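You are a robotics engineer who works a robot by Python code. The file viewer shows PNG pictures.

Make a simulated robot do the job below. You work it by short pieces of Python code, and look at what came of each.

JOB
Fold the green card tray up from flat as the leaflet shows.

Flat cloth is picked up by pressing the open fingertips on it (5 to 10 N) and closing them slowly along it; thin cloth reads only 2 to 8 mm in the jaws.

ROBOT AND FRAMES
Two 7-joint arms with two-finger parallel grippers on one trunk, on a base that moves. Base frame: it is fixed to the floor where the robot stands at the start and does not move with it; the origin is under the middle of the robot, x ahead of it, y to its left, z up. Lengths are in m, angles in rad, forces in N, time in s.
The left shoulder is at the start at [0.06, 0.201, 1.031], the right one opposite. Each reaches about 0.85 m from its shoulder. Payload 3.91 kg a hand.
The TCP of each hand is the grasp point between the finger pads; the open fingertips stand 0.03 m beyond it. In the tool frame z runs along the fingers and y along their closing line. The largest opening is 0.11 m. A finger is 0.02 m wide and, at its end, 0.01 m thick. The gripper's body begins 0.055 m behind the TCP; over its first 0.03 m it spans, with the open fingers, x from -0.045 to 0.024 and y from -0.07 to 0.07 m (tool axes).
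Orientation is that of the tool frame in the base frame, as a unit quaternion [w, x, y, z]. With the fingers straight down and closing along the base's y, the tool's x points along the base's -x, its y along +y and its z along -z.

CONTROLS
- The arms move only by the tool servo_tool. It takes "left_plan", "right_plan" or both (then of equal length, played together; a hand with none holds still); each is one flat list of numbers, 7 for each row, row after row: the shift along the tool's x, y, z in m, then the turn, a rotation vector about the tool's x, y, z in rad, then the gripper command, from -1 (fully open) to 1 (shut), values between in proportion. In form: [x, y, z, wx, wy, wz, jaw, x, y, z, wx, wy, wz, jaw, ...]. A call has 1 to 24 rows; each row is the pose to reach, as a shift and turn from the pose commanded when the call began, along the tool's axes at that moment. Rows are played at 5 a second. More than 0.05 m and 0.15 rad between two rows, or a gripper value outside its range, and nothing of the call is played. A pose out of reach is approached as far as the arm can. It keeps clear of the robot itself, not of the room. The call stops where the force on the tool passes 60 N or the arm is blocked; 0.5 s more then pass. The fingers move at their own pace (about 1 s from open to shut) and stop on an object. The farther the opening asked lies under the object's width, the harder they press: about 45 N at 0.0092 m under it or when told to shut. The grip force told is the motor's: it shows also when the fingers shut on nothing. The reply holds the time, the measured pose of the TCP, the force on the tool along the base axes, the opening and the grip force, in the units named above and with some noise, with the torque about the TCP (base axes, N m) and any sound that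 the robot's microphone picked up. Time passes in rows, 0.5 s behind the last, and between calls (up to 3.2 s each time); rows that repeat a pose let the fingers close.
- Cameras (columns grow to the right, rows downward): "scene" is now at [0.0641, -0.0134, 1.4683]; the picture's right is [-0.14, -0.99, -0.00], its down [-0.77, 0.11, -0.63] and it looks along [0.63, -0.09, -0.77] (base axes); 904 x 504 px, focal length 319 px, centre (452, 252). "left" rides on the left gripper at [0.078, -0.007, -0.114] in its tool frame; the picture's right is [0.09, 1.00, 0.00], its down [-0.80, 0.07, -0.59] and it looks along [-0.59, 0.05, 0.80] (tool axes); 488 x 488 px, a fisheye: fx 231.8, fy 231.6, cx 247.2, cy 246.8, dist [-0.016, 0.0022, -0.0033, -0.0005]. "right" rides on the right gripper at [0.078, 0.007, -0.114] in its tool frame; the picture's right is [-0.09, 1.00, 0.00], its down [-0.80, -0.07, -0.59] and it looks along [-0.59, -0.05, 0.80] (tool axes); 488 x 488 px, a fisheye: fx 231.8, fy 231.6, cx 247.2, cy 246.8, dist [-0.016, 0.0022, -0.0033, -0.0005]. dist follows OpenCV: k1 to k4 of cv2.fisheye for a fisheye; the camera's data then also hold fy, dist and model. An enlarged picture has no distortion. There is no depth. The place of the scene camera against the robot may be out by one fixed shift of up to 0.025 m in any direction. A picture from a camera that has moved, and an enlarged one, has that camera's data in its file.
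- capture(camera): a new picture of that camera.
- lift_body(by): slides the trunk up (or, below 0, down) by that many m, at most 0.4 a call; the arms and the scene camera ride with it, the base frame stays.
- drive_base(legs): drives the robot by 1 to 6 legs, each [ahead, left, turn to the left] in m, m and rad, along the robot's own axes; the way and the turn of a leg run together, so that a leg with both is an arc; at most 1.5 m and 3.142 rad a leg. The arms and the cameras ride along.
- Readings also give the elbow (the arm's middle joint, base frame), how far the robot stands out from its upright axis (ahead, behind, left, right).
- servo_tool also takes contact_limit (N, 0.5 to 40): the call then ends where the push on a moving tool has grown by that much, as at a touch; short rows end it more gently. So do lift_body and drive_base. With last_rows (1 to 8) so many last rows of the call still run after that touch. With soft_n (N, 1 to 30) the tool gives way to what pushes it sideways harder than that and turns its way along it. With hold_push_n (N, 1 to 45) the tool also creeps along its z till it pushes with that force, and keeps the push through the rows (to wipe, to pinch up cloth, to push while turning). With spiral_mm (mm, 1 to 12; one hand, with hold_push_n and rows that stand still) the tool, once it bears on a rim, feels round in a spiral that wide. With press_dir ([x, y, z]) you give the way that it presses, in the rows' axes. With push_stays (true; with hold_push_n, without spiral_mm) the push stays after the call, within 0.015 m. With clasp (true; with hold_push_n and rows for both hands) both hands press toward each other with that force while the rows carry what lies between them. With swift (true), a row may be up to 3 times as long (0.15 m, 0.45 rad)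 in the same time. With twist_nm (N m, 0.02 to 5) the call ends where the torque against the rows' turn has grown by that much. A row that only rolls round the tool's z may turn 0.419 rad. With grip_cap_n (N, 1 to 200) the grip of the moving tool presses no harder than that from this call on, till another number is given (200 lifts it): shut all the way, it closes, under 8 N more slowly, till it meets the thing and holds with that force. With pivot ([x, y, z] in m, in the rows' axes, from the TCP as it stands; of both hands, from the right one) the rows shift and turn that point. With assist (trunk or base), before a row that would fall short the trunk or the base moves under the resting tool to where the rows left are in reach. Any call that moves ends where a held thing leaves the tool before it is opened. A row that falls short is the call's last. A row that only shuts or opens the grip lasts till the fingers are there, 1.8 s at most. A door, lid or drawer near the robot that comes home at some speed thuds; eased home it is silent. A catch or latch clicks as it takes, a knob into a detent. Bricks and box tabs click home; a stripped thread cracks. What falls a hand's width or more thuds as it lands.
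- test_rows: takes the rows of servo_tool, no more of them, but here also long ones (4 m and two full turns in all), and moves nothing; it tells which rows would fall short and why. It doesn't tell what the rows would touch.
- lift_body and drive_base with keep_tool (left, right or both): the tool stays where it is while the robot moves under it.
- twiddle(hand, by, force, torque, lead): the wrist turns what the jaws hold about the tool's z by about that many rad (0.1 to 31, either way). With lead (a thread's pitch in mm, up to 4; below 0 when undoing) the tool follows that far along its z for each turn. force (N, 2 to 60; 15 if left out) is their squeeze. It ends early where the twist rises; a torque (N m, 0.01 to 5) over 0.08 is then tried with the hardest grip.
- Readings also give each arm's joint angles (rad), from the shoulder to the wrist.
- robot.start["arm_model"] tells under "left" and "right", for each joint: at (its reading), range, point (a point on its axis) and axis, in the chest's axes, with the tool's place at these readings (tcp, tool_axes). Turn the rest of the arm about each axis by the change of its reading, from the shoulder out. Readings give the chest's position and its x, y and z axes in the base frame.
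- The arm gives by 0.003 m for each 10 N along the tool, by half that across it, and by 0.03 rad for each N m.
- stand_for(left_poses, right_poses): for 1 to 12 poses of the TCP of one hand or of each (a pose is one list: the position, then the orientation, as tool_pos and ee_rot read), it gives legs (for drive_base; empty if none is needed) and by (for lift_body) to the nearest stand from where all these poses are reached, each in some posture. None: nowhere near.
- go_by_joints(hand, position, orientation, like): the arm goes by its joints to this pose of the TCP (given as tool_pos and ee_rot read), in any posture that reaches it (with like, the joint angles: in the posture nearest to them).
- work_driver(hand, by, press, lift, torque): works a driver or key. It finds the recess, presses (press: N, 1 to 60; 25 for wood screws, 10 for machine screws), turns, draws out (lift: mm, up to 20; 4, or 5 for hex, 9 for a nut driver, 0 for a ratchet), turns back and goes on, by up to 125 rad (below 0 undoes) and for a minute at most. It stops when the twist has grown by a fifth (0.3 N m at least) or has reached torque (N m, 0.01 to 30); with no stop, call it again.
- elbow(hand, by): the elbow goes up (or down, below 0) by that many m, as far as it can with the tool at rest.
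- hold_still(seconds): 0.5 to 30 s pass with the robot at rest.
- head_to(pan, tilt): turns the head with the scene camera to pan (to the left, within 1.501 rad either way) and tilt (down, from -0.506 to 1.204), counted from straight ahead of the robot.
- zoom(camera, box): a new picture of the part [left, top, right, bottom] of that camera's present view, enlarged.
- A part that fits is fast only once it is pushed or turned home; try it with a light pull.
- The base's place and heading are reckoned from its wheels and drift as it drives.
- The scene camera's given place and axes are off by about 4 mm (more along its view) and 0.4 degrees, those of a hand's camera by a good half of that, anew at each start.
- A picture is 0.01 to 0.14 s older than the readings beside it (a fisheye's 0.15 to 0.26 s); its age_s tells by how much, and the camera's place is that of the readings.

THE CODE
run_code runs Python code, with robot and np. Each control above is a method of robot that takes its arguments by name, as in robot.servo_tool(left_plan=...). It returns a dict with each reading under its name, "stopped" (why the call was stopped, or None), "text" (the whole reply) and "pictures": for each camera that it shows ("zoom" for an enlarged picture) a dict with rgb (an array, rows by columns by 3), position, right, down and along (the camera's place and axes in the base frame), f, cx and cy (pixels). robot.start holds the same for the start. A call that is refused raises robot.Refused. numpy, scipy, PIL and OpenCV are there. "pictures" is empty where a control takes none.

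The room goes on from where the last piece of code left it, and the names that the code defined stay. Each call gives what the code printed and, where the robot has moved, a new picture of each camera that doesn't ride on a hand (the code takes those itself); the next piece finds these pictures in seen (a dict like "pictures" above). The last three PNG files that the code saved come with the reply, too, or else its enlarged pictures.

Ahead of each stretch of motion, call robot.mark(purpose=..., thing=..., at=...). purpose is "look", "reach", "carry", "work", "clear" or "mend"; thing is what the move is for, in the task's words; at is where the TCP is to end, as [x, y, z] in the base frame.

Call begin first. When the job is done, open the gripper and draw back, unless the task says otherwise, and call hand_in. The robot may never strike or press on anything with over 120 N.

Request:
begin()

```text
The code runs in /workdir/runs/start0.
t: 0.0
left_tool_pos: [0.4265, 0.1306, 1.1339]
left_ee_rot: [0.0, 0.0, 1.0, 0.0]
left_contact_force: [0.3, 0.9, -0.1]
left_wrist_torque: [0.02, 0.01, -0.02]
left_width: 0.1101
left_finger_force: 0.0
left_joint angles: [-0.469, 0.29, -0.037, 1.47, -0.305, 1.536, 0.468]
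left_elbow: [0.1458, 0.2708, 1.3504]
right_tool_pos: [0.3589, -0.2647, 1.1977]
right_ee_rot: [0.001, 0.001, 1.0, 0.0]
right_contact_force: [-0.1, 0.2, -0.1]
right_wrist_torque: [-0.01, 0.02, 0.0]
right_width: 0.1101
right_finger_force: 0.0
right_joint angles: [0.157, -0.017, 0.375, 1.484, -0.34, 1.742, 0.173]
right_elbow: [0.0537, -0.3181, 1.3478]
trunk travel left (down, up): [-0.475, 0.115]
robot x, y, heading: [0.0022, 0.004, 0.001]
stands out: [0.476, 0.287, 0.344, 0.384]
chest position: [0.0011, -0.0005, 1.0314]
chest axes: [[1.0, 0.0, -0.0013], [0.0, 1.0, 0.0003], [0.0013, -0.0003, 1.0]]
head pan, tilt: [-0.14, 0.883]
at 0 s; pictures: scene
```

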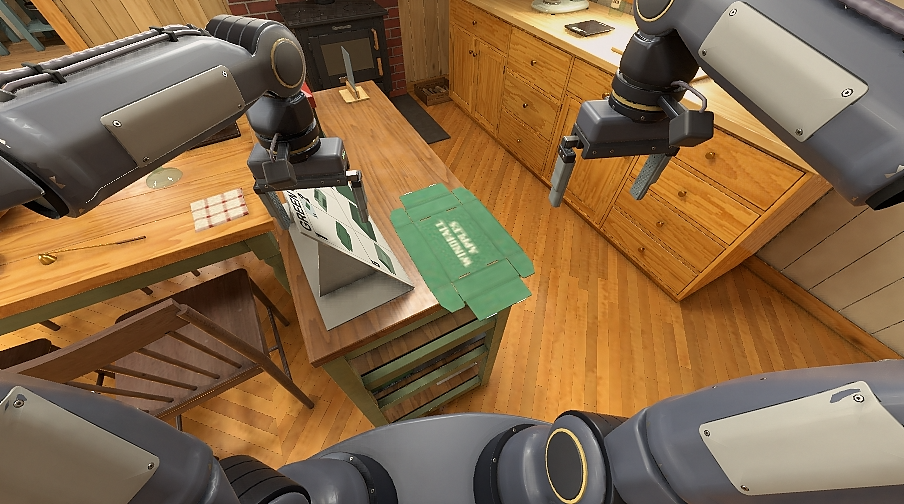

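```python
from PIL import Image
import os, json
def save(p,name,scale=1):
    im=Image.fromarray(p['rgb'])
    if scale!=1: im=im.resize((int(im.width*scale),int(im.height*scale)),Image.LANCZOS)
    im.save(name)
print(robot.start.keys())
print({k:(v if k!='rgb' else v.shape) for k,v in robot.start['pictures']['scene'].items()})
z1=robot.zoom(camera='scene',box=[270,160,430,340])
print(z1['text'])
z2=robot.zoom(camera='scene',box=[375,165,555,335])
l=robot.capture(camera='left')
print(l['text'])
save(z1['pictures']['zoom'],'z1.png'); save(z2['pictures']['zoom'],'z2.png'); save(l['pictures']['left'],'l.png',2)
print(robot.start['arm_model'])
```

```text
dict_keys(['stopped', 'text', 't', 'left_tool_pos', 'left_ee_rot', 'left_contact_force', 'left_wrist_torque', 'left_width', 'left_finger_force', 'left_joint angles', 'left_elbow', 'right_tool_pos', 'right_ee_rot', 'right_contact_force', 'right_wrist_torque', 'right_width', 'right_finger_force', 'right_joint angles', 'right_elbow', 'trunk travel left (down, up)', 'robot x, y, heading', 'stands out', 'chest position', 'chest axes', 'head pan, tilt', 'pictures', 'arm_model'])
{'position': array([ 0.0641, -0.0134,  1.4683]), 'right': array([-1.395e-01, -9.902e-01, -1.000e-04]), 'down': array([-0.7661,  0.108 , -0.6336]), 'along': array([ 0.6274, -0.0883, -0.7737]), 'f': 318.6, 'cx': 452.0, 'cy': 252.0, 'age_s': 0.097, 'rgb': (504, 904, 3)}
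2.80 times; it has an f, cx and cy of its own
taken
{'left': {'at': [-0.46949, 0.2899, -0.03683, 1.46887, -0.30631, 1.53589, 0.46775], 'range': [[-2.25147, 2.25147], [-1.46608, 2.05949], [-2.56563, 2.56563], [0.03491, 2.6529], [-2.86234, 2.86234], [-2.00713, 2.00713], [-3.00197, 3.00197]], 'point': [[0.0589, 0.1465, -0.1509], [0.0587, 0.2017, 0.0002], [0.0844, 0.2227, 0.096], [0.1444, 0.2718, 0.3196], [0.2335, 0.2268, 0.3163], [0.4227, 0.1312, 0.3093], [0.4229, 0.1312, 0.2393]], 'axis': [[-0.0012, 0.3432, 0.9393], [0.4529, 0.8376, -0.3055], [-0.2537, -0.2074, -0.9448], [0.4211, 0.8557, -0.3009], [-0.8921, 0.4506, 0.033], [0.4509, 0.8926, 0.0005], [-0.0019, 0.0004, 1.0]], 'slides': [False, False, False, False, False, False, False], 'tcp': [0.4231, 0.1311, 0.1043], 'tool_axes': [[-1.0, 0.0, -0.0019], [0.0, 1.0, -0.0004], [0.0019, -0.0004, -1.0]]}, 'right': {'at': [0.15708, -0.01815, 0.37559, 1.48336, -0.34104, 1.74149, 0.17279], 'range': [[-2.25147, 2.25147], [-1.46608, 2.05949], [-2.56563, 2.56563], [0.03491, 2.6529], [-2.86234, 2.86234], [-2.00713, 2.00713], [-3.00197, 3.00197]], 'point': [[0.0589, -0.146, -0.1508], [0.0587, -0.2011, 0.0004], [0.0567, -0.2356, 0.0957], [0.0522, -0.316, 0.3182], [0.1491, -0.2993, 0.3355], [0.355, -0.2637, 0.3722], [0.3553, -0.2638, 0.3022]], 'axis': [[0.0012, 0.3426, -0.9395], [0.1559, 0.9279, 0.3386], [-0.0192, -0.3399, 0.9403], [-0.2172, 0.9194, 0.3279], [0.9706, 0.1674, 0.1732], [-0.1698, 0.9855, -0.0016], [0.0037, -0.0009, -1.0]], 'slides': [False, False, False, False, False, False, False], 'tcp': [0.3558, -0.2639, 0.1672], 'tool_axes': [[-1.0, 0.0021, -0.0037], [0.0022, 1.0, -0.0009], [0.0037, -0.0009, -1.0]]}}
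at 0 s; pictures: z1.png, z2.png, l.png
```

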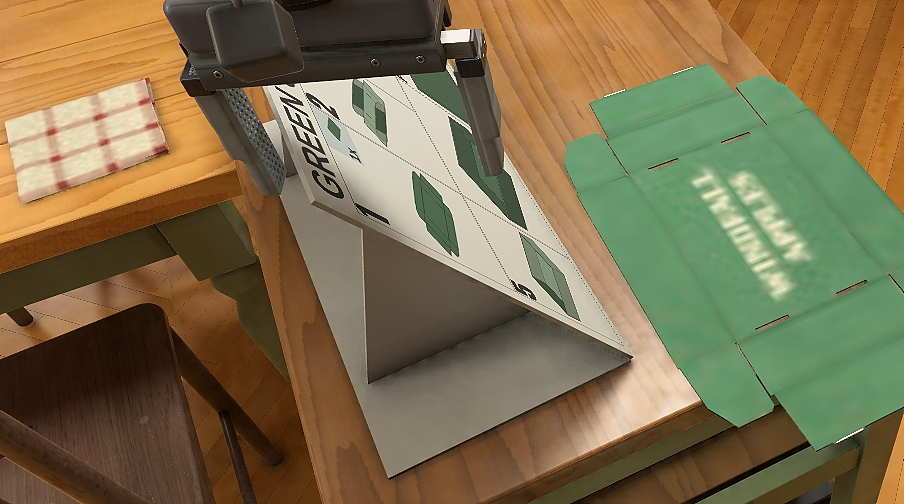

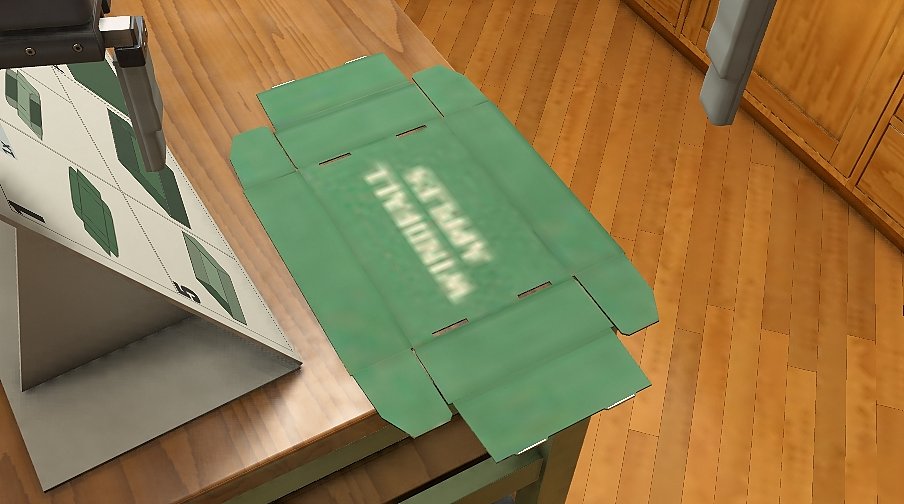

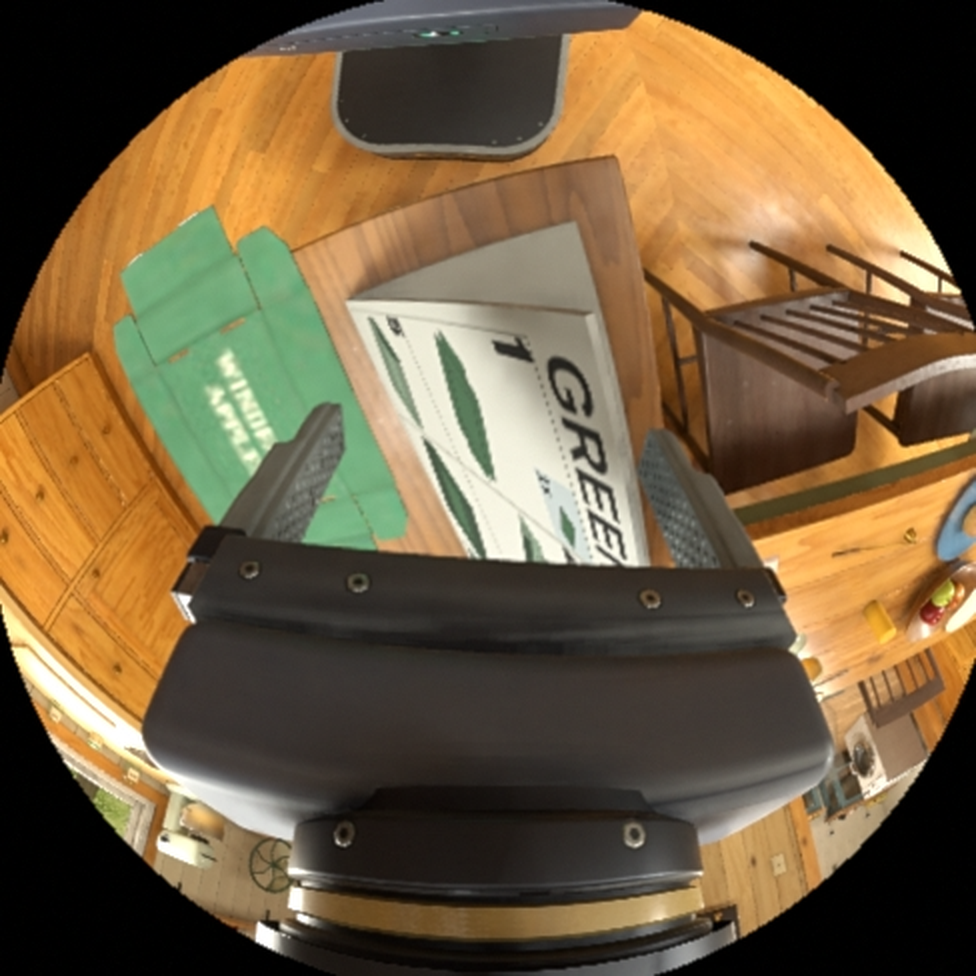

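```python
r=robot.capture(camera='right')
save(r['pictures']['right'],'r.png',2)
print({k:(v if k!='rgb' else v.shape) for k,v in r['pictures']['right'].items()})
```

```text
{'position': array([ 0.2808, -0.2573,  1.3111]), 'right': array([ 8.91e-02,  9.96e-01, -9.00e-04]), 'down': array([ 0.7995, -0.071 ,  0.5966]), 'along': array([ 0.5941, -0.054 , -0.8025]), 'f': 231.8, 'cx': 247.2, 'cy': 246.8, 'fy': 231.6, 'dist': array([-0.016 ,  0.0022, -0.0033, -0.0005]), 'model': 'fisheye', 'age_s': 0.23, 'rgb': (488, 488, 3)}
at 0 s; pictures: r.png
```

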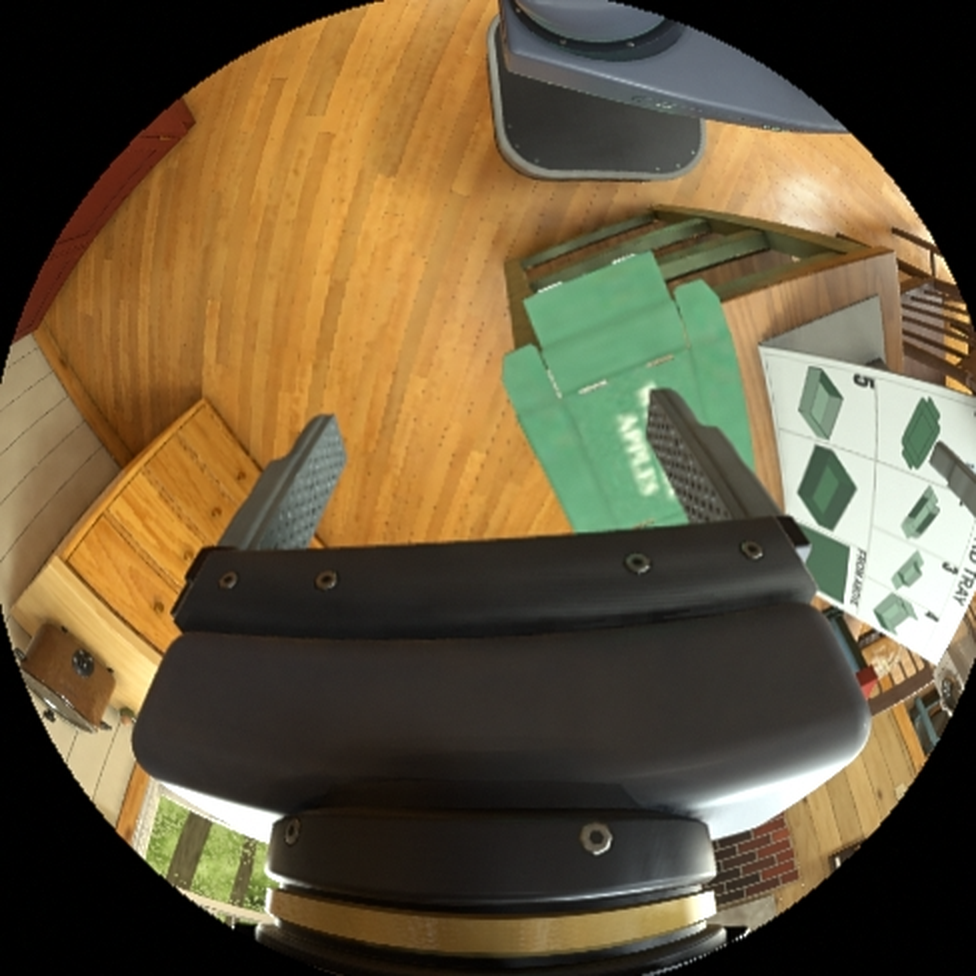

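```python
z=robot.zoom(camera='right',box=[372,160,488,335])
print(z['text'])
p=z['pictures']['zoom']; print({k:(v if k!='rgb' else v.shape) for k,v in p.items()})
Image.fromarray(np.rot90(p['rgb'],1)).resize((976,976),Image.LANCZOS).save('z1.png')
z=robot.zoom(camera='right',box=[425,185,488,255])
p=z['pictures']['zoom']; Image.fromarray(np.rot90(p['rgb'],1)).resize((976,976),Image.LANCZOS).save('z2.png')
z=robot.zoom(camera='right',box=[420,240,488,325])
p=z['pictures']['zoom']; Image.fromarray(np.rot90(p['rgb'],1)).resize((976,976),Image.LANCZOS).save('z3.png')
```

```text
0.49 times; it has an f, cx and cy of its own
{'position': array([ 0.2808, -0.2573,  1.3111]), 'right': array([ 8.91e-02,  9.96e-01, -9.00e-04]), 'down': array([ 0.7995, -0.071 ,  0.5966]), 'along': array([ 0.5941, -0.054 , -0.8025]), 'f': 113.8, 'cx': 243.8, 'cy': 243.8, 'age_s': 0.23, 'rgb': (488, 488, 3)}
at 0 s; pictures: z1.png, z2.png, z3.png
```

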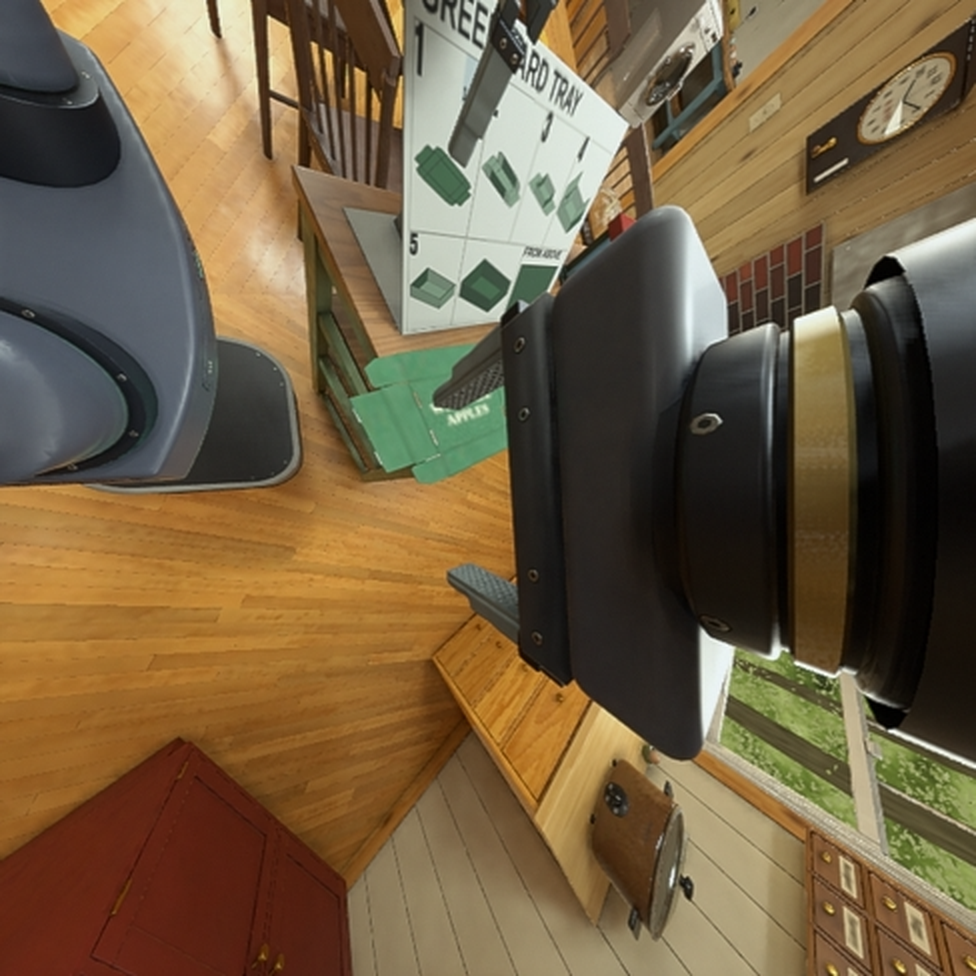

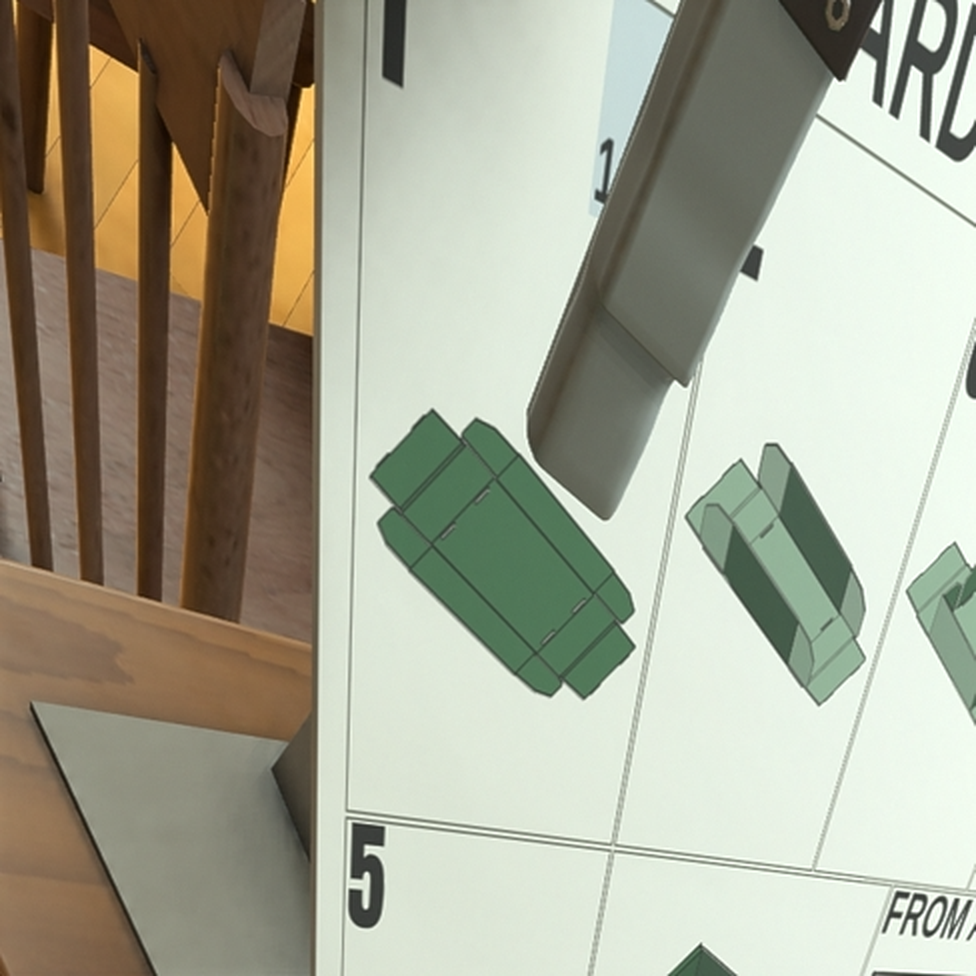

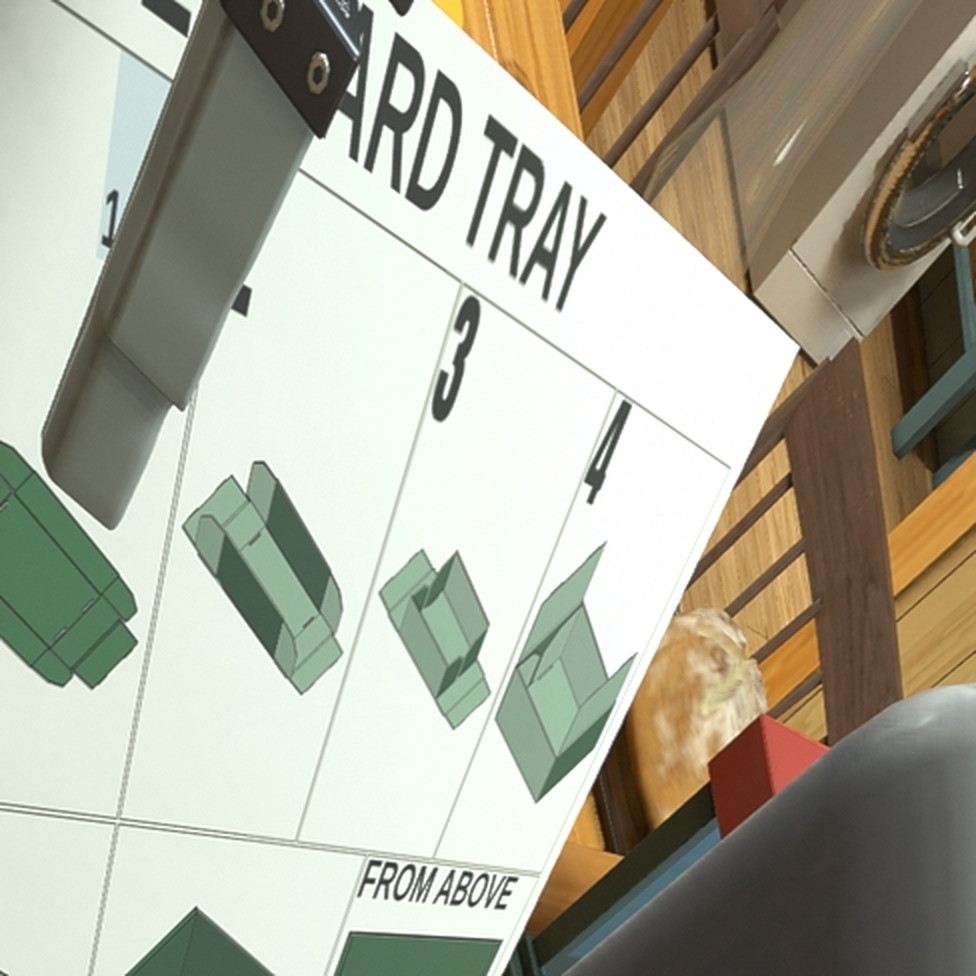

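```python
def zs(cam,box,name,rot=0,size=976):
    z=robot.zoom(camera=cam,box=box); p=z['pictures']['zoom']
    im=Image.fromarray(np.rot90(p['rgb'],rot))
    if cam!='scene': im=im.resize((size,size),Image.LANCZOS)
    im.save(name); return p
zs('right',[385,175,440,270],'z1.png',1)
zs('right',[390,180,430,225],'z2.png',1)
zs('right',[430,238,475,322],'z3.png',1)
```

```text
at 0 s; pictures: z1.png, z2.png, z3.png
```

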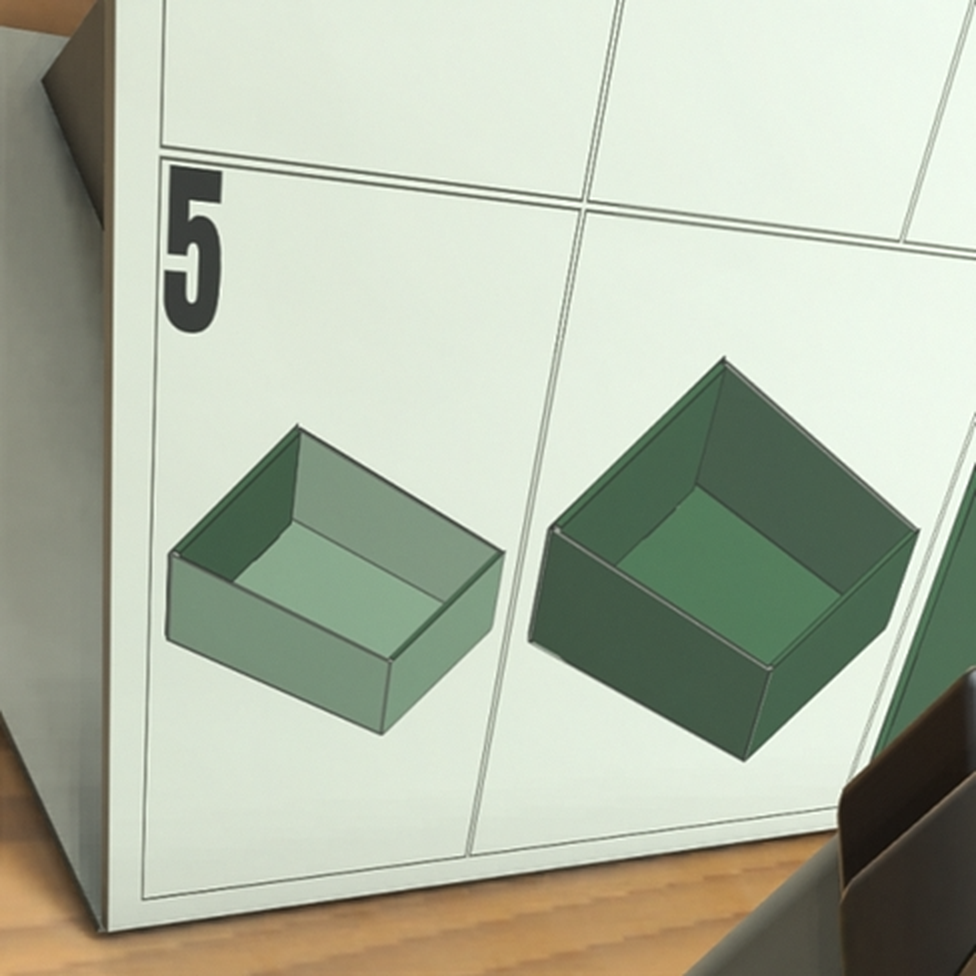

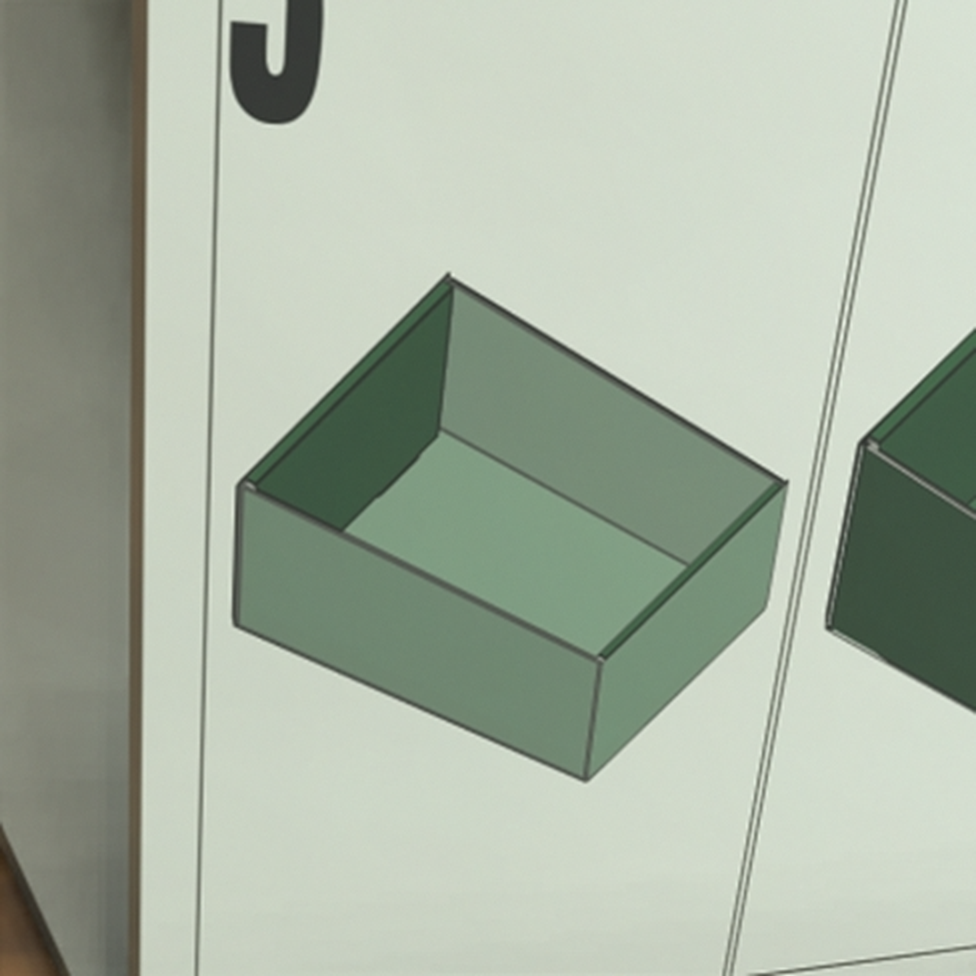

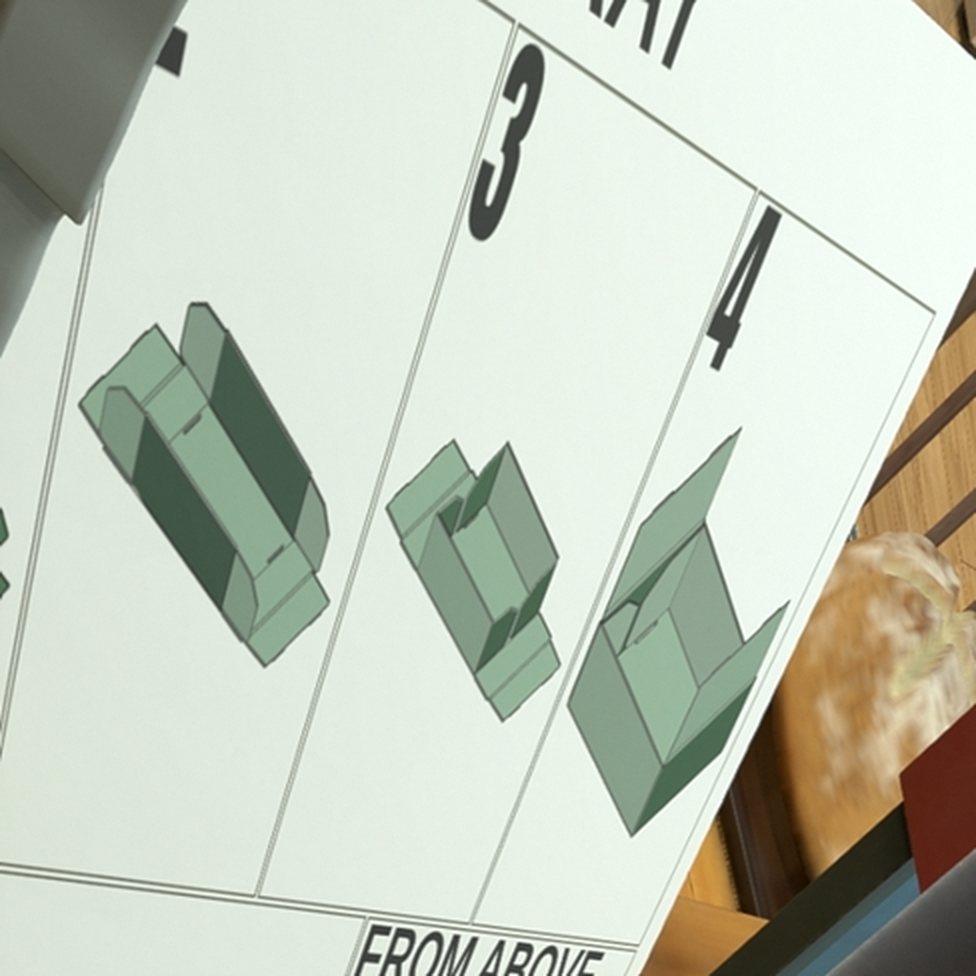

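```python
import cv2
from scipy.spatial.transform import Rotation as Rot
np.set_printoptions(precision=4,suppress=True)
def ray(p,u,v):
    if p.get('model')=='fisheye':
        K=np.array([[p['f'],0,p['cx']],[0,p['fy'],p['cy']],[0,0,1.]])
        x=(u-p['cx'])/p['f']; y=(v-p['cy'])/p['fy']; td=np.hypot(x,y); th=td; k=p['dist']
        for _ in range(20): th=td/(1+k[0]*th**2+k[1]*th**4+k[2]*th**6+k[3]*th**8)
        d=np.array([np.sin(th)*x/td,np.sin(th)*y/td,np.cos(th)])
    else:
        d=np.array([(u-p['cx'])/p['f'],(v-p['cy'])/p.get('fy',p['f']),1.])
    w=d[0]*np.array(p['right'])+d[1]*np.array(p['down'])+d[2]*np.array(p['along'])
    return np.array(p['position']),w/np.linalg.norm(w)
def proj(p,X):
    d=np.array(X)-p['position']; c=np.array([d@p['right'],d@p['down'],d@p['along']])
    if p.get('model')=='fisheye':
        r=np.hypot(c[0],c[1]); th=np.arctan2(r,c[2]); k=p['dist']; td=th*(1+k[0]*th**2+k[1]*th**4+k[2]*th**6+k[3]*th**8)
        return np.array([p['cx']+p['f']*td*c[0]/r,p['cy']+p['fy']*td*c[1]/r])
    return np.array([p['cx']+p['f']*c[0]/c[2],p['cy']+p.get('fy',p['f'])*c[1]/c[2]])
def onz(p,u,v,z):
    o,d=ray(p,u,v); return o+d*(z-o[2])/d[2]
def tri(obs):
    A=np.zeros((3,3));b=np.zeros(3);R=[ray(*o) for o in obs]
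    for o,d in R:
        M=np.eye(3)-np.outer(d,d);A+=M;b+=M@o
    X=np.linalg.solve(A,b)
    return X,[float(np.linalg.norm(np.cross(X-o,d))) for o,d in R]
S0=zs('scene',[385,175,545,325],'z1.png')
R0=zs('right',[245,120,385,270],'z2.png')
L0=zs('left',[50,95,210,280],'z3.png')
for p in (S0,R0,L0): print({k:(v if k!='rgb' else v.shape) for k,v in p.items()})
```

```text
{'position': array([ 0.0641, -0.0134,  1.4683]), 'right': array([-0.1395, -0.9902, -0.0001]), 'down': array([-0.7661,  0.108 , -0.6336]), 'along': array([ 0.6274, -0.0883, -0.7737]), 'f': 1070.6, 'cx': 408.3, 'cy': 258.7, 'age_s': 0.097, 'rgb': (504, 904, 3)}
{'position': array([ 0.2808, -0.2573,  1.3111]), 'right': array([ 0.0891,  0.996 , -0.0009]), 'down': array([ 0.7995, -0.071 ,  0.5966]), 'along': array([ 0.5941, -0.054 , -0.8025]), 'f': 583.3, 'cx': 18.4, 'cy': 420.7, 'age_s': 0.23, 'rgb': (488, 488, 3)}
{'position': array([0.3486, 0.1239, 1.2473]), 'right': array([-0.0875,  0.9961,  0.0004]), 'down': array([0.8014, 0.0702, 0.5939]), 'along': array([ 0.5916,  0.0523, -0.8045]), 'f': 349.8, 'cx': 544.0, 'cy': 418.4, 'age_s': 0.213, 'rgb': (488, 488, 3)}
at 0 s; pictures: z1.png, z2.png, z3.png
```

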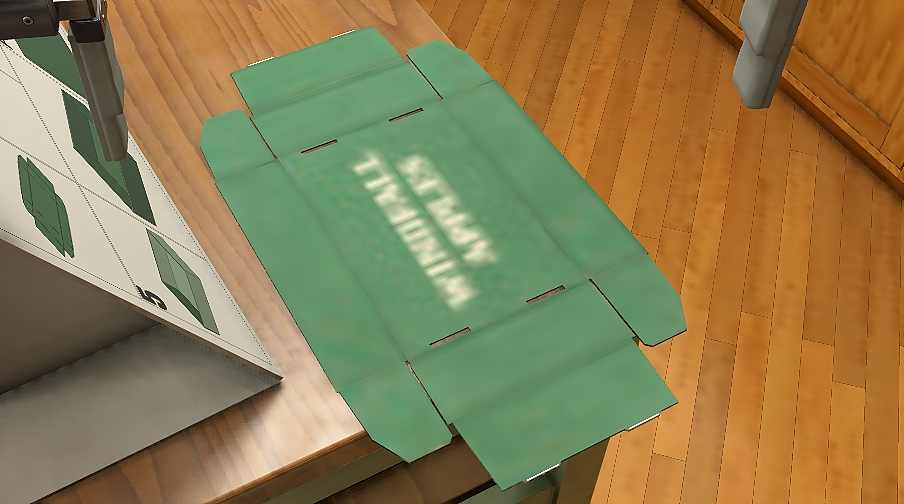

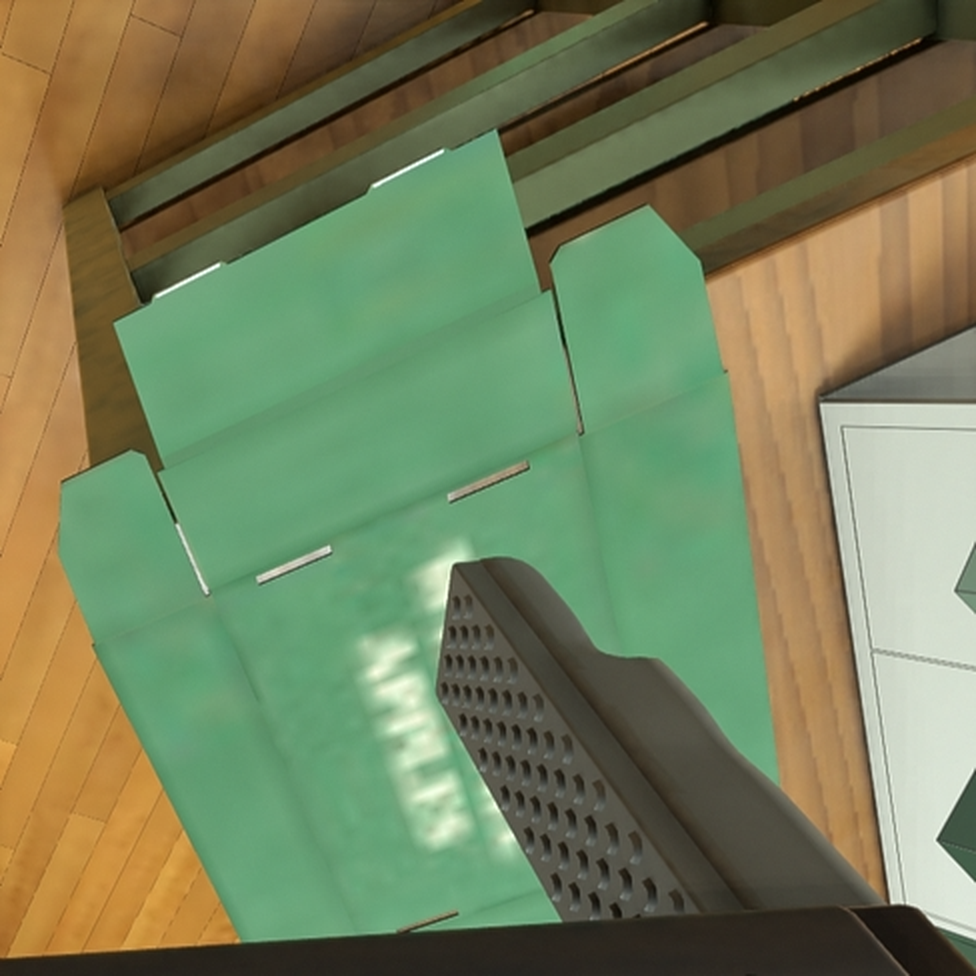

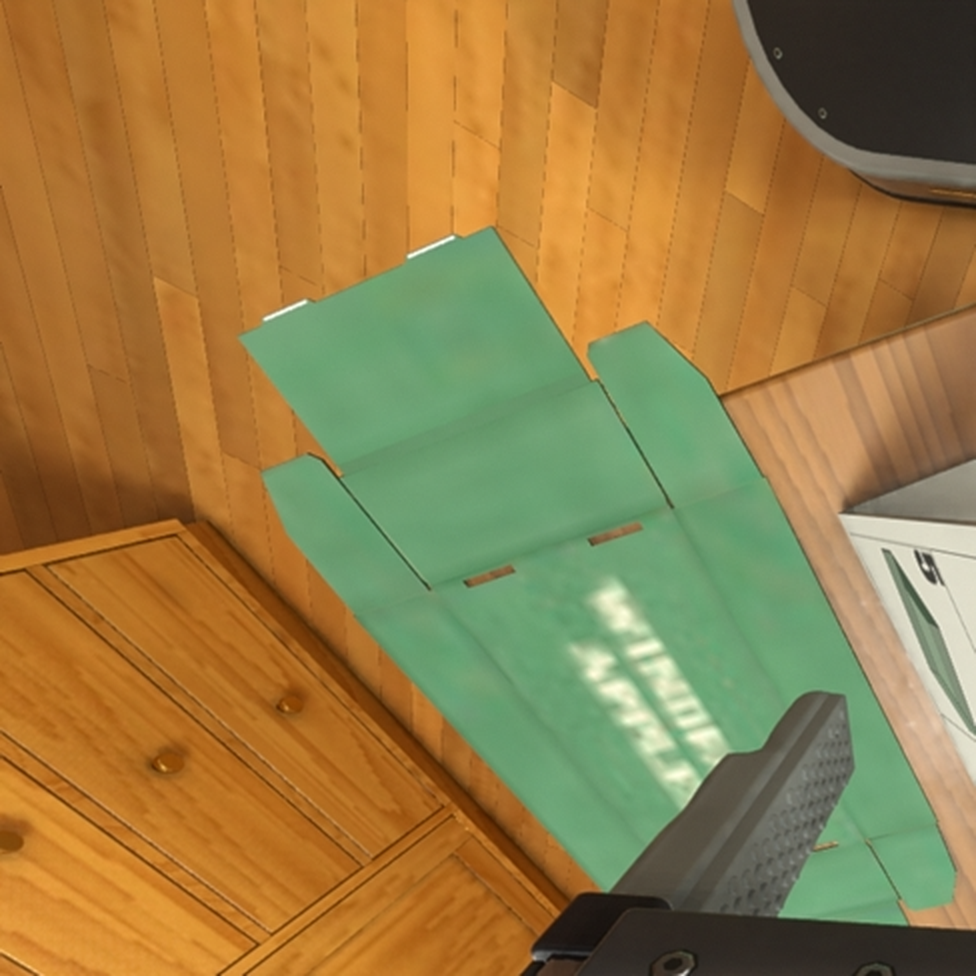

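```python
pts={
 'flapNL':((503,490),(497,130),(493,227)),
 'flapNR':((677,402),(114,322),(239,335)),
 'baseNL':((407,362),(581,434),(672,507)),
 'baseNR':((590,279),(209,596),(430,590)),
 'earNLtip':((409,462),(649,205),(645,321)),
 'earNRtip':((686,329),(62,482),(263,472)),
 'wallNL':((338,392),(727,372),(765,478)),
 'leaf':((282,378),(820,398),(840,514)),
}
for k,(s,r,l) in pts.items():
    X,e=tri([(R0,r[0]/2-0.25,r[1]/2-.25),(L0,l[0]/2-.25,l[1]/2-.25)])
    X3,e3=tri([(S0,*s),(R0,r[0]/2-.25,r[1]/2-.25),(L0,l[0]/2-.25,l[1]/2-.25)])
    print(k,X,np.round(e,4),X3,np.round(e3,4),onz(S0,*s,X[2]))
```

```text
flapNL [ 0.3364 -0.1155  0.8767] [0.003 0.003] [ 0.3405 -0.1128  0.8866] [0.01   0.0096 0.0028] [ 0.3562 -0.1125  0.8767]
flapNR [ 0.3829 -0.24    0.8753] [0.0027 0.0027] [ 0.386  -0.2347  0.885 ] [0.0102 0.0095 0.0026] [ 0.4024 -0.2361  0.8753]
baseNL [ 0.4362 -0.0709  0.8777] [0.0027 0.0027] [ 0.4385 -0.0689  0.8864] [0.0099 0.0088 0.0022] [ 0.4558 -0.0676  0.8777]
baseNR [ 0.4886 -0.2071  0.877 ] [0.0024 0.0024] [ 0.4902 -0.2036  0.8847] [0.0097 0.0082 0.0023] [ 0.5075 -0.2048  0.877 ]
earNLtip [ 0.3622 -0.063   0.878 ] [0.003 0.003] [ 0.3658 -0.0607  0.8878] [0.0103 0.0098 0.0022] [ 0.3823 -0.0586  0.878 ]
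earNRtip [ 0.4382 -0.2624  0.8747] [0.0027 0.0027] [ 0.4404 -0.2573  0.8838] [0.0102 0.0091 0.0026] [ 0.4579 -0.2595  0.8747]
wallNL [ 0.4188 -0.0233  0.878 ] [0.0031 0.0031] [ 0.4213 -0.0222  0.8874] [0.01   0.0093 0.0021] [ 0.4388 -0.0202  0.878 ]
leaf [0.4308 0.011  0.8804] [0.0036 0.0036] [0.4331 0.0116 0.8909] [0.011  0.0104 0.0021] [0.453  0.0148 0.8804]
at 0 s; pictures: none, as the robot has not moved
```

```python
def projN(p,X):
    d=X-np.array(p['position']); c=np.stack([d@np.array(p['right']),d@np.array(p['down']),d@np.array(p['along'])],-1)
    if p.get('model')=='fisheye':
        r=np.hypot(c[...,0],c[...,1]); th=np.arctan2(r,c[...,2]); k=p['dist']; td=th*(1+k[0]*th**2+k[1]*th**4+k[2]*th**6+k[3]*th**8)
        return p['cx']+p['f']*td*c[...,0]/r,p['cy']+p['fy']*td*c[...,1]/r
    return p['cx']+p['f']*c[...,0]/c[...,2],p['cy']+p.get('fy',p['f'])*c[...,1]/c[...,2]
def topview(p,z,xr,yr,res,name=None,grid=0.05):
    xs=np.arange(xr[1],xr[0],-res); ys=np.arange(yr[1],yr[0],-res)
    X=np.stack([*np.meshgrid(xs,ys,indexing='ij'),np.full((len(xs),len(ys)),z)],-1)
    u,v=projN(p,X)
    im=cv2.remap(p['rgb'],u.astype(np.float32),v.astype(np.float32),cv2.INTER_CUBIC)
    if grid:
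        for x in np.arange(np.ceil(xr[0]/grid)*grid,xr[1],grid):
            r=int(round((xr[1]-x)/res)); cv2.line(im,(0,r),(12,r),(255,0,0),1); cv2.putText(im,'%.2f'%x,(14,r+4),0,0.4,(0,0,255),1)
            for y in np.arange(np.ceil(yr[0]/grid)*grid,yr[1],grid):
                c=int(round((yr[1]-y)/res)); cv2.drawMarker(im,(c,r),(255,0,0),0,5)
        for y in np.arange(np.ceil(yr[0]/grid)*grid,yr[1],grid):
            c=int(round((yr[1]-y)/res)); cv2.putText(im,'%.2f'%y,(c-15,12),0,0.4,(0,0,255),1)
    if name: Image.fromarray(im).save(name)
    return im
def shifted(p,s):
    q=dict(p); q['position']=np.array(p['position'])+s; return q
# shift estimate
from scipy.optimize import least_squares
P3={k:tri([(R0,r[0]/2-0.25,r[1]/2-.25),(L0,l[0]/2-.25,l[1]/2-.25)])[0] for k,(s,r,l) in pts.items()}
def res(s): return np.concatenate([proj(shifted(S0,s),P3[k])-np.array(pts[k][0]) for k in pts])
o=least_squares(res,np.zeros(3)); print(o.x,np.round(o.fun,1))
SH=o.x
SF=robot.zoom(camera='scene',box=[250,60,580,390])['pictures']['zoom']
topview(shifted(S0,SH),0.877,(0.3,0.85),(-0.32,0.08),0.0005,'z1.png')
topview(shifted(SF,SH),0.877,(0.25,1.3),(-0.45,0.45),0.001,'z2.png',0.1)
zs('scene',[540,90,740,220],'z3.png')
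```

```text
[-0.0192 -0.0035 -0.0012] [-0.5 -0.1  1.1 -0.7 -0.4 -0.6 -1.6 -1.3  1.6  0.  -0.3 -0.4 -0.6  0.
  0.6  2.8]
at 0 s; pictures: z1.png, z2.png, z3.png
```

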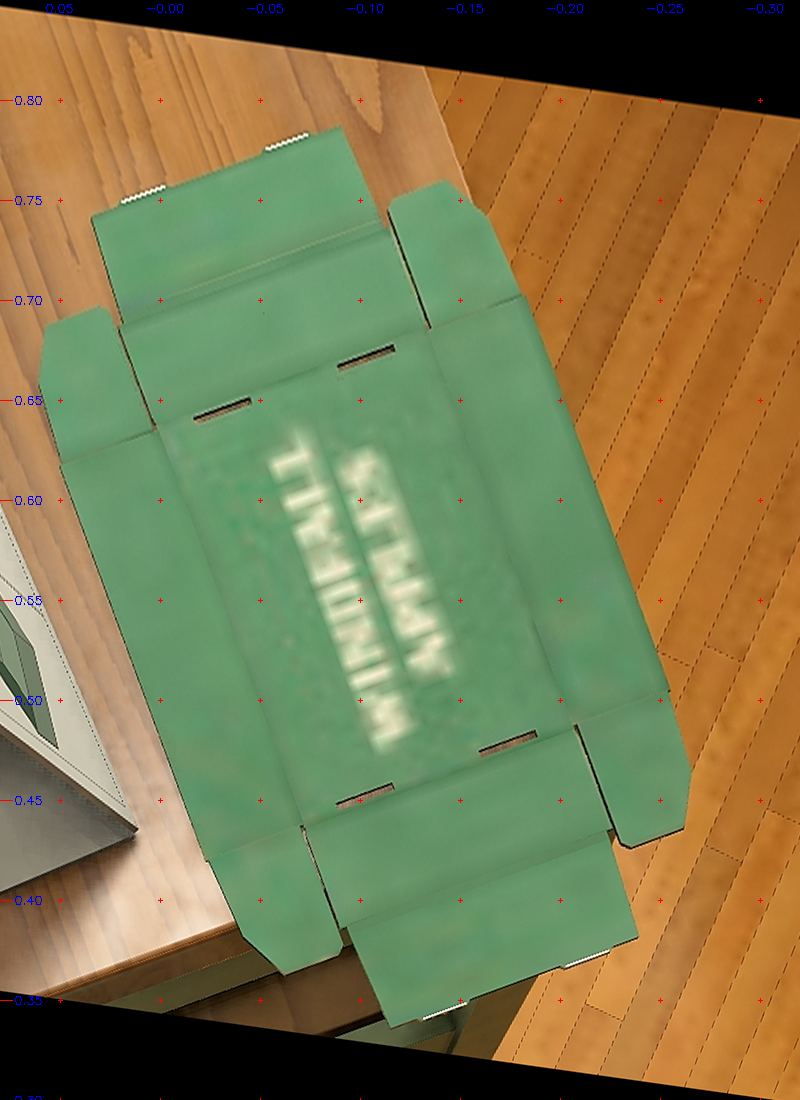

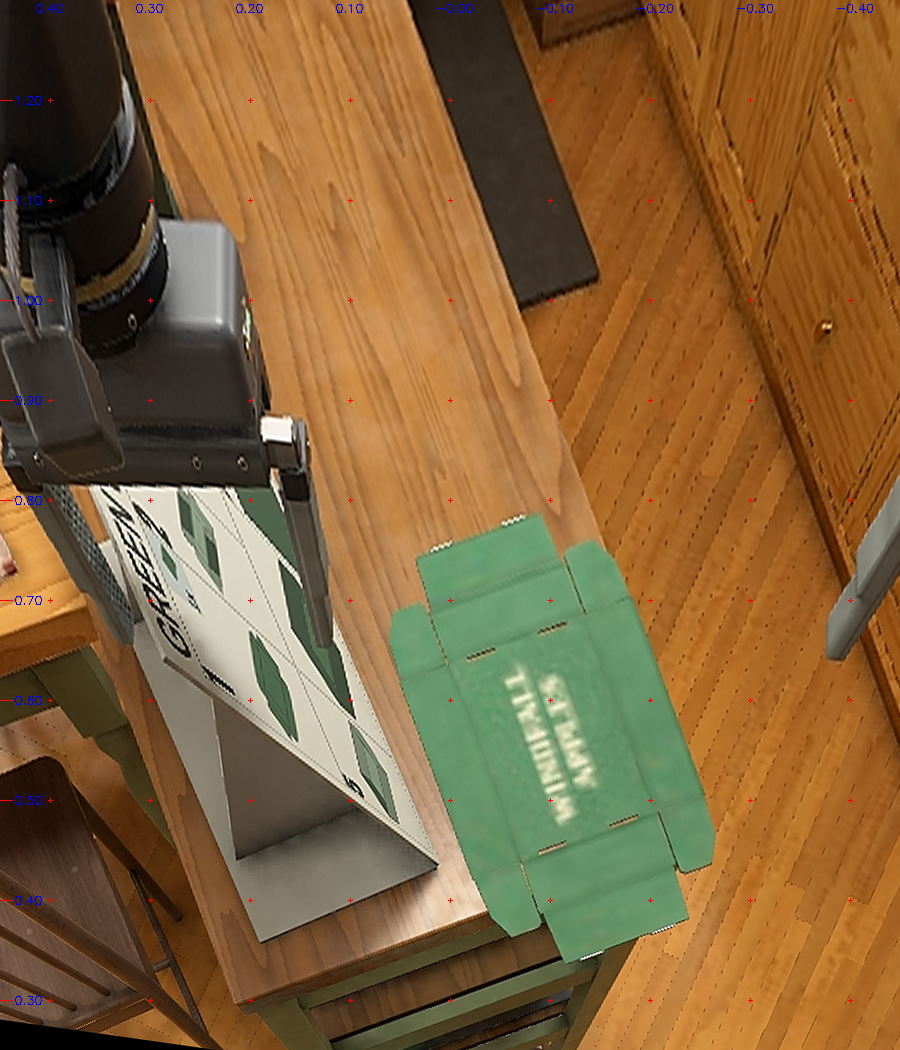

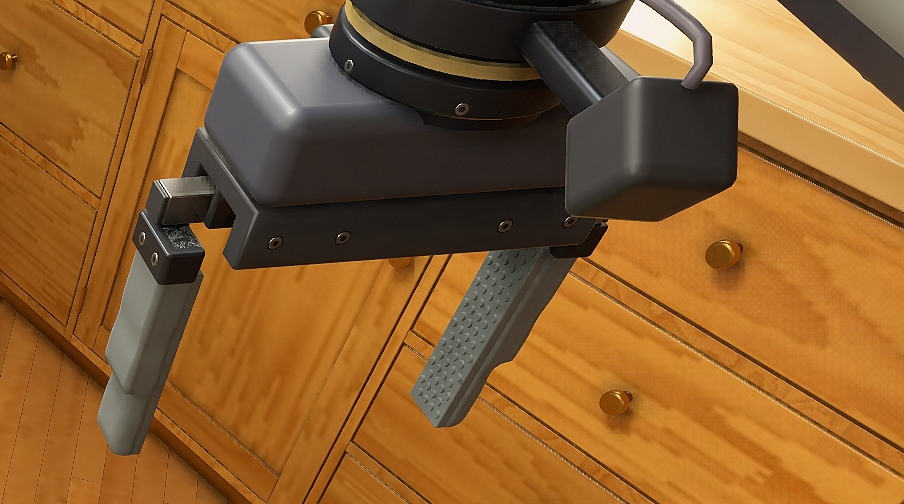

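```python
S0s=shifted(S0,SH); ZT=0.877
cs={k:onz(S0s,*v,ZT) for k,v in dict(NL=(407,362),NR=(590,279),FL=(277,158),FR=(441,98)).items()}
C0=np.mean(list(cs.values()),0); uu=(cs['FL']+cs['FR']-cs['NL']-cs['NR']); uu/=np.linalg.norm(uu); vv=np.cross([0,0,1],uu)
print(C0,np.degrees(np.arctan2(uu[1],uu[0])))
def tobox(X): d=X-C0; return np.array([d@uu,d@vv,X[2]-ZT])
for k,v in dict(NL=(407,362),NR=(590,279),FL=(277,158),FR=(441,98),wNL=(338,392),wNR=(648,252),wFL=(217,183),wFR=(495,80),flapNL=(503,490),flapNR=(677,402),flapFL=(231,73),flapFR=(374,27),earNL=(409,462),earNL2=(449,444),earNL3=(372,438),earNR=(686,329),earNR2=(651,346),endNL=(453,425),endNR=(639,340),tabN=(543,474),tedge=(366,430),tedge2=(50,504),tr=(455,45),tr2=(418,0),leaf=(282,378)).items():
    print(k,tobox(onz(S0s,*v,ZT)))
Ss=shifted(robot.start['pictures']['scene'],SH); Rf=r['pictures']['right'] if isinstance(r,dict) else robot.capture(camera='right')['pictures']['right']; Lf=robot.capture(camera='left')['pictures']['left']
print('counter',onz(Ss,680,302,0),onz(Ss,450,100,0),'wall',onz(Ss,745,265,0),onz(Ss,900,358,0))
print('red cab',onz(Rf,97,60,0),onz(Rf,17,167,0))
print('leaf top',tri([(Ss,306,233),(Lf,297,156)]))
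print('table corners',onz(Ss,311,366,ZT),tobox(onz(Ss,311,366,ZT)))
print('leg',onz(Ss,486,385,0),onz(Rf,270,205,0))
print('base front',onz(Lf,175,72,0.25),onz(Lf,275,68,0.25),onz(Rf,255,85,0.25),onz(Rf,347,85,0.25), tri([(Lf,173,70),(Rf,255,84)]))
```

```text
[ 0.5618 -0.1028  0.877 ] 20.170164919549745
NL [-0.107  0.073  0.   ]
NR [-0.1061 -0.073   0.    ]
FL [0.1067 0.0725 0.    ]
FR [ 0.1064 -0.0725  0.    ]
wNL [-0.1064  0.1233  0.    ]
wNR [-0.1053 -0.1236  0.    ]
wFL [0.1038 0.1232 0.    ]
wFR [ 0.1045 -0.1225  0.    ]
flapNL [-0.2163  0.0656  0.    ]
flapNR [-0.216  -0.0652  0.    ]
flapFL [0.2155 0.0662 0.    ]
flapFR [ 0.2129 -0.0657  0.    ]
earNL [-0.1727  0.1068  0.    ]
earNL2 [-0.1734  0.0788 -0.    ]
earNL3 [-0.1469  0.1192  0.    ]
earNR [-0.1725 -0.1058  0.    ]
earNR2 [-0.1727 -0.0766  0.    ]
endNL [-0.1628  0.0699  0.    ]
endNR [-0.1649 -0.0724  0.    ]
tabN [-0.2186  0.0384  0.    ]
tedge [-0.14  0.12  0.  ]
tedge2 [-0.0958  0.3099  0.    ]
tr [ 0.1588 -0.1155  0.    ]
tr2 [ 0.228  -0.1173  0.    ]
leaf [-0.0795  0.1508  0.    ]
counter [ 0.7292 -1.3273  0.    ] [ 3.1375 -0.4327  0.    ] wall [ 0.9032 -1.8415  0.    ] [ 0.3076 -2.1695  0.    ]
red cab [-0.2092 -1.1125  0.    ] [ 0.2301 -2.2296  0.    ]
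leaf top (array([0.3735, 0.1468, 1.1384]), [0.0033042640688507184, 0.003304264068850709])
table corners [0.2896 0.2123 0.877 ] [-0.1468  0.3895  0.    ]
leg [ 0.4585 -0.2273  0.    ] [ 0.9372 -0.1733  0.    ]
base front [ 0.2238 -0.1824  0.25  ] [0.1915 0.2214 0.25  ] [ 0.2146 -0.2191  0.25  ] [0.2036 0.1984 0.25  ] (array([ 0.2042, -0.2158,  0.1741]), [0.0006737659133038449, 0.0006737659133038108])
at 0 s; pictures: none, as the robot has not moved
```

```python
A=zs('scene',[240,150,380,260],'z1.png')
B=zs('left',[260,120,370,290],'z2.png')
```

```text
at 0 s; pictures: z1.png, z2.png
```

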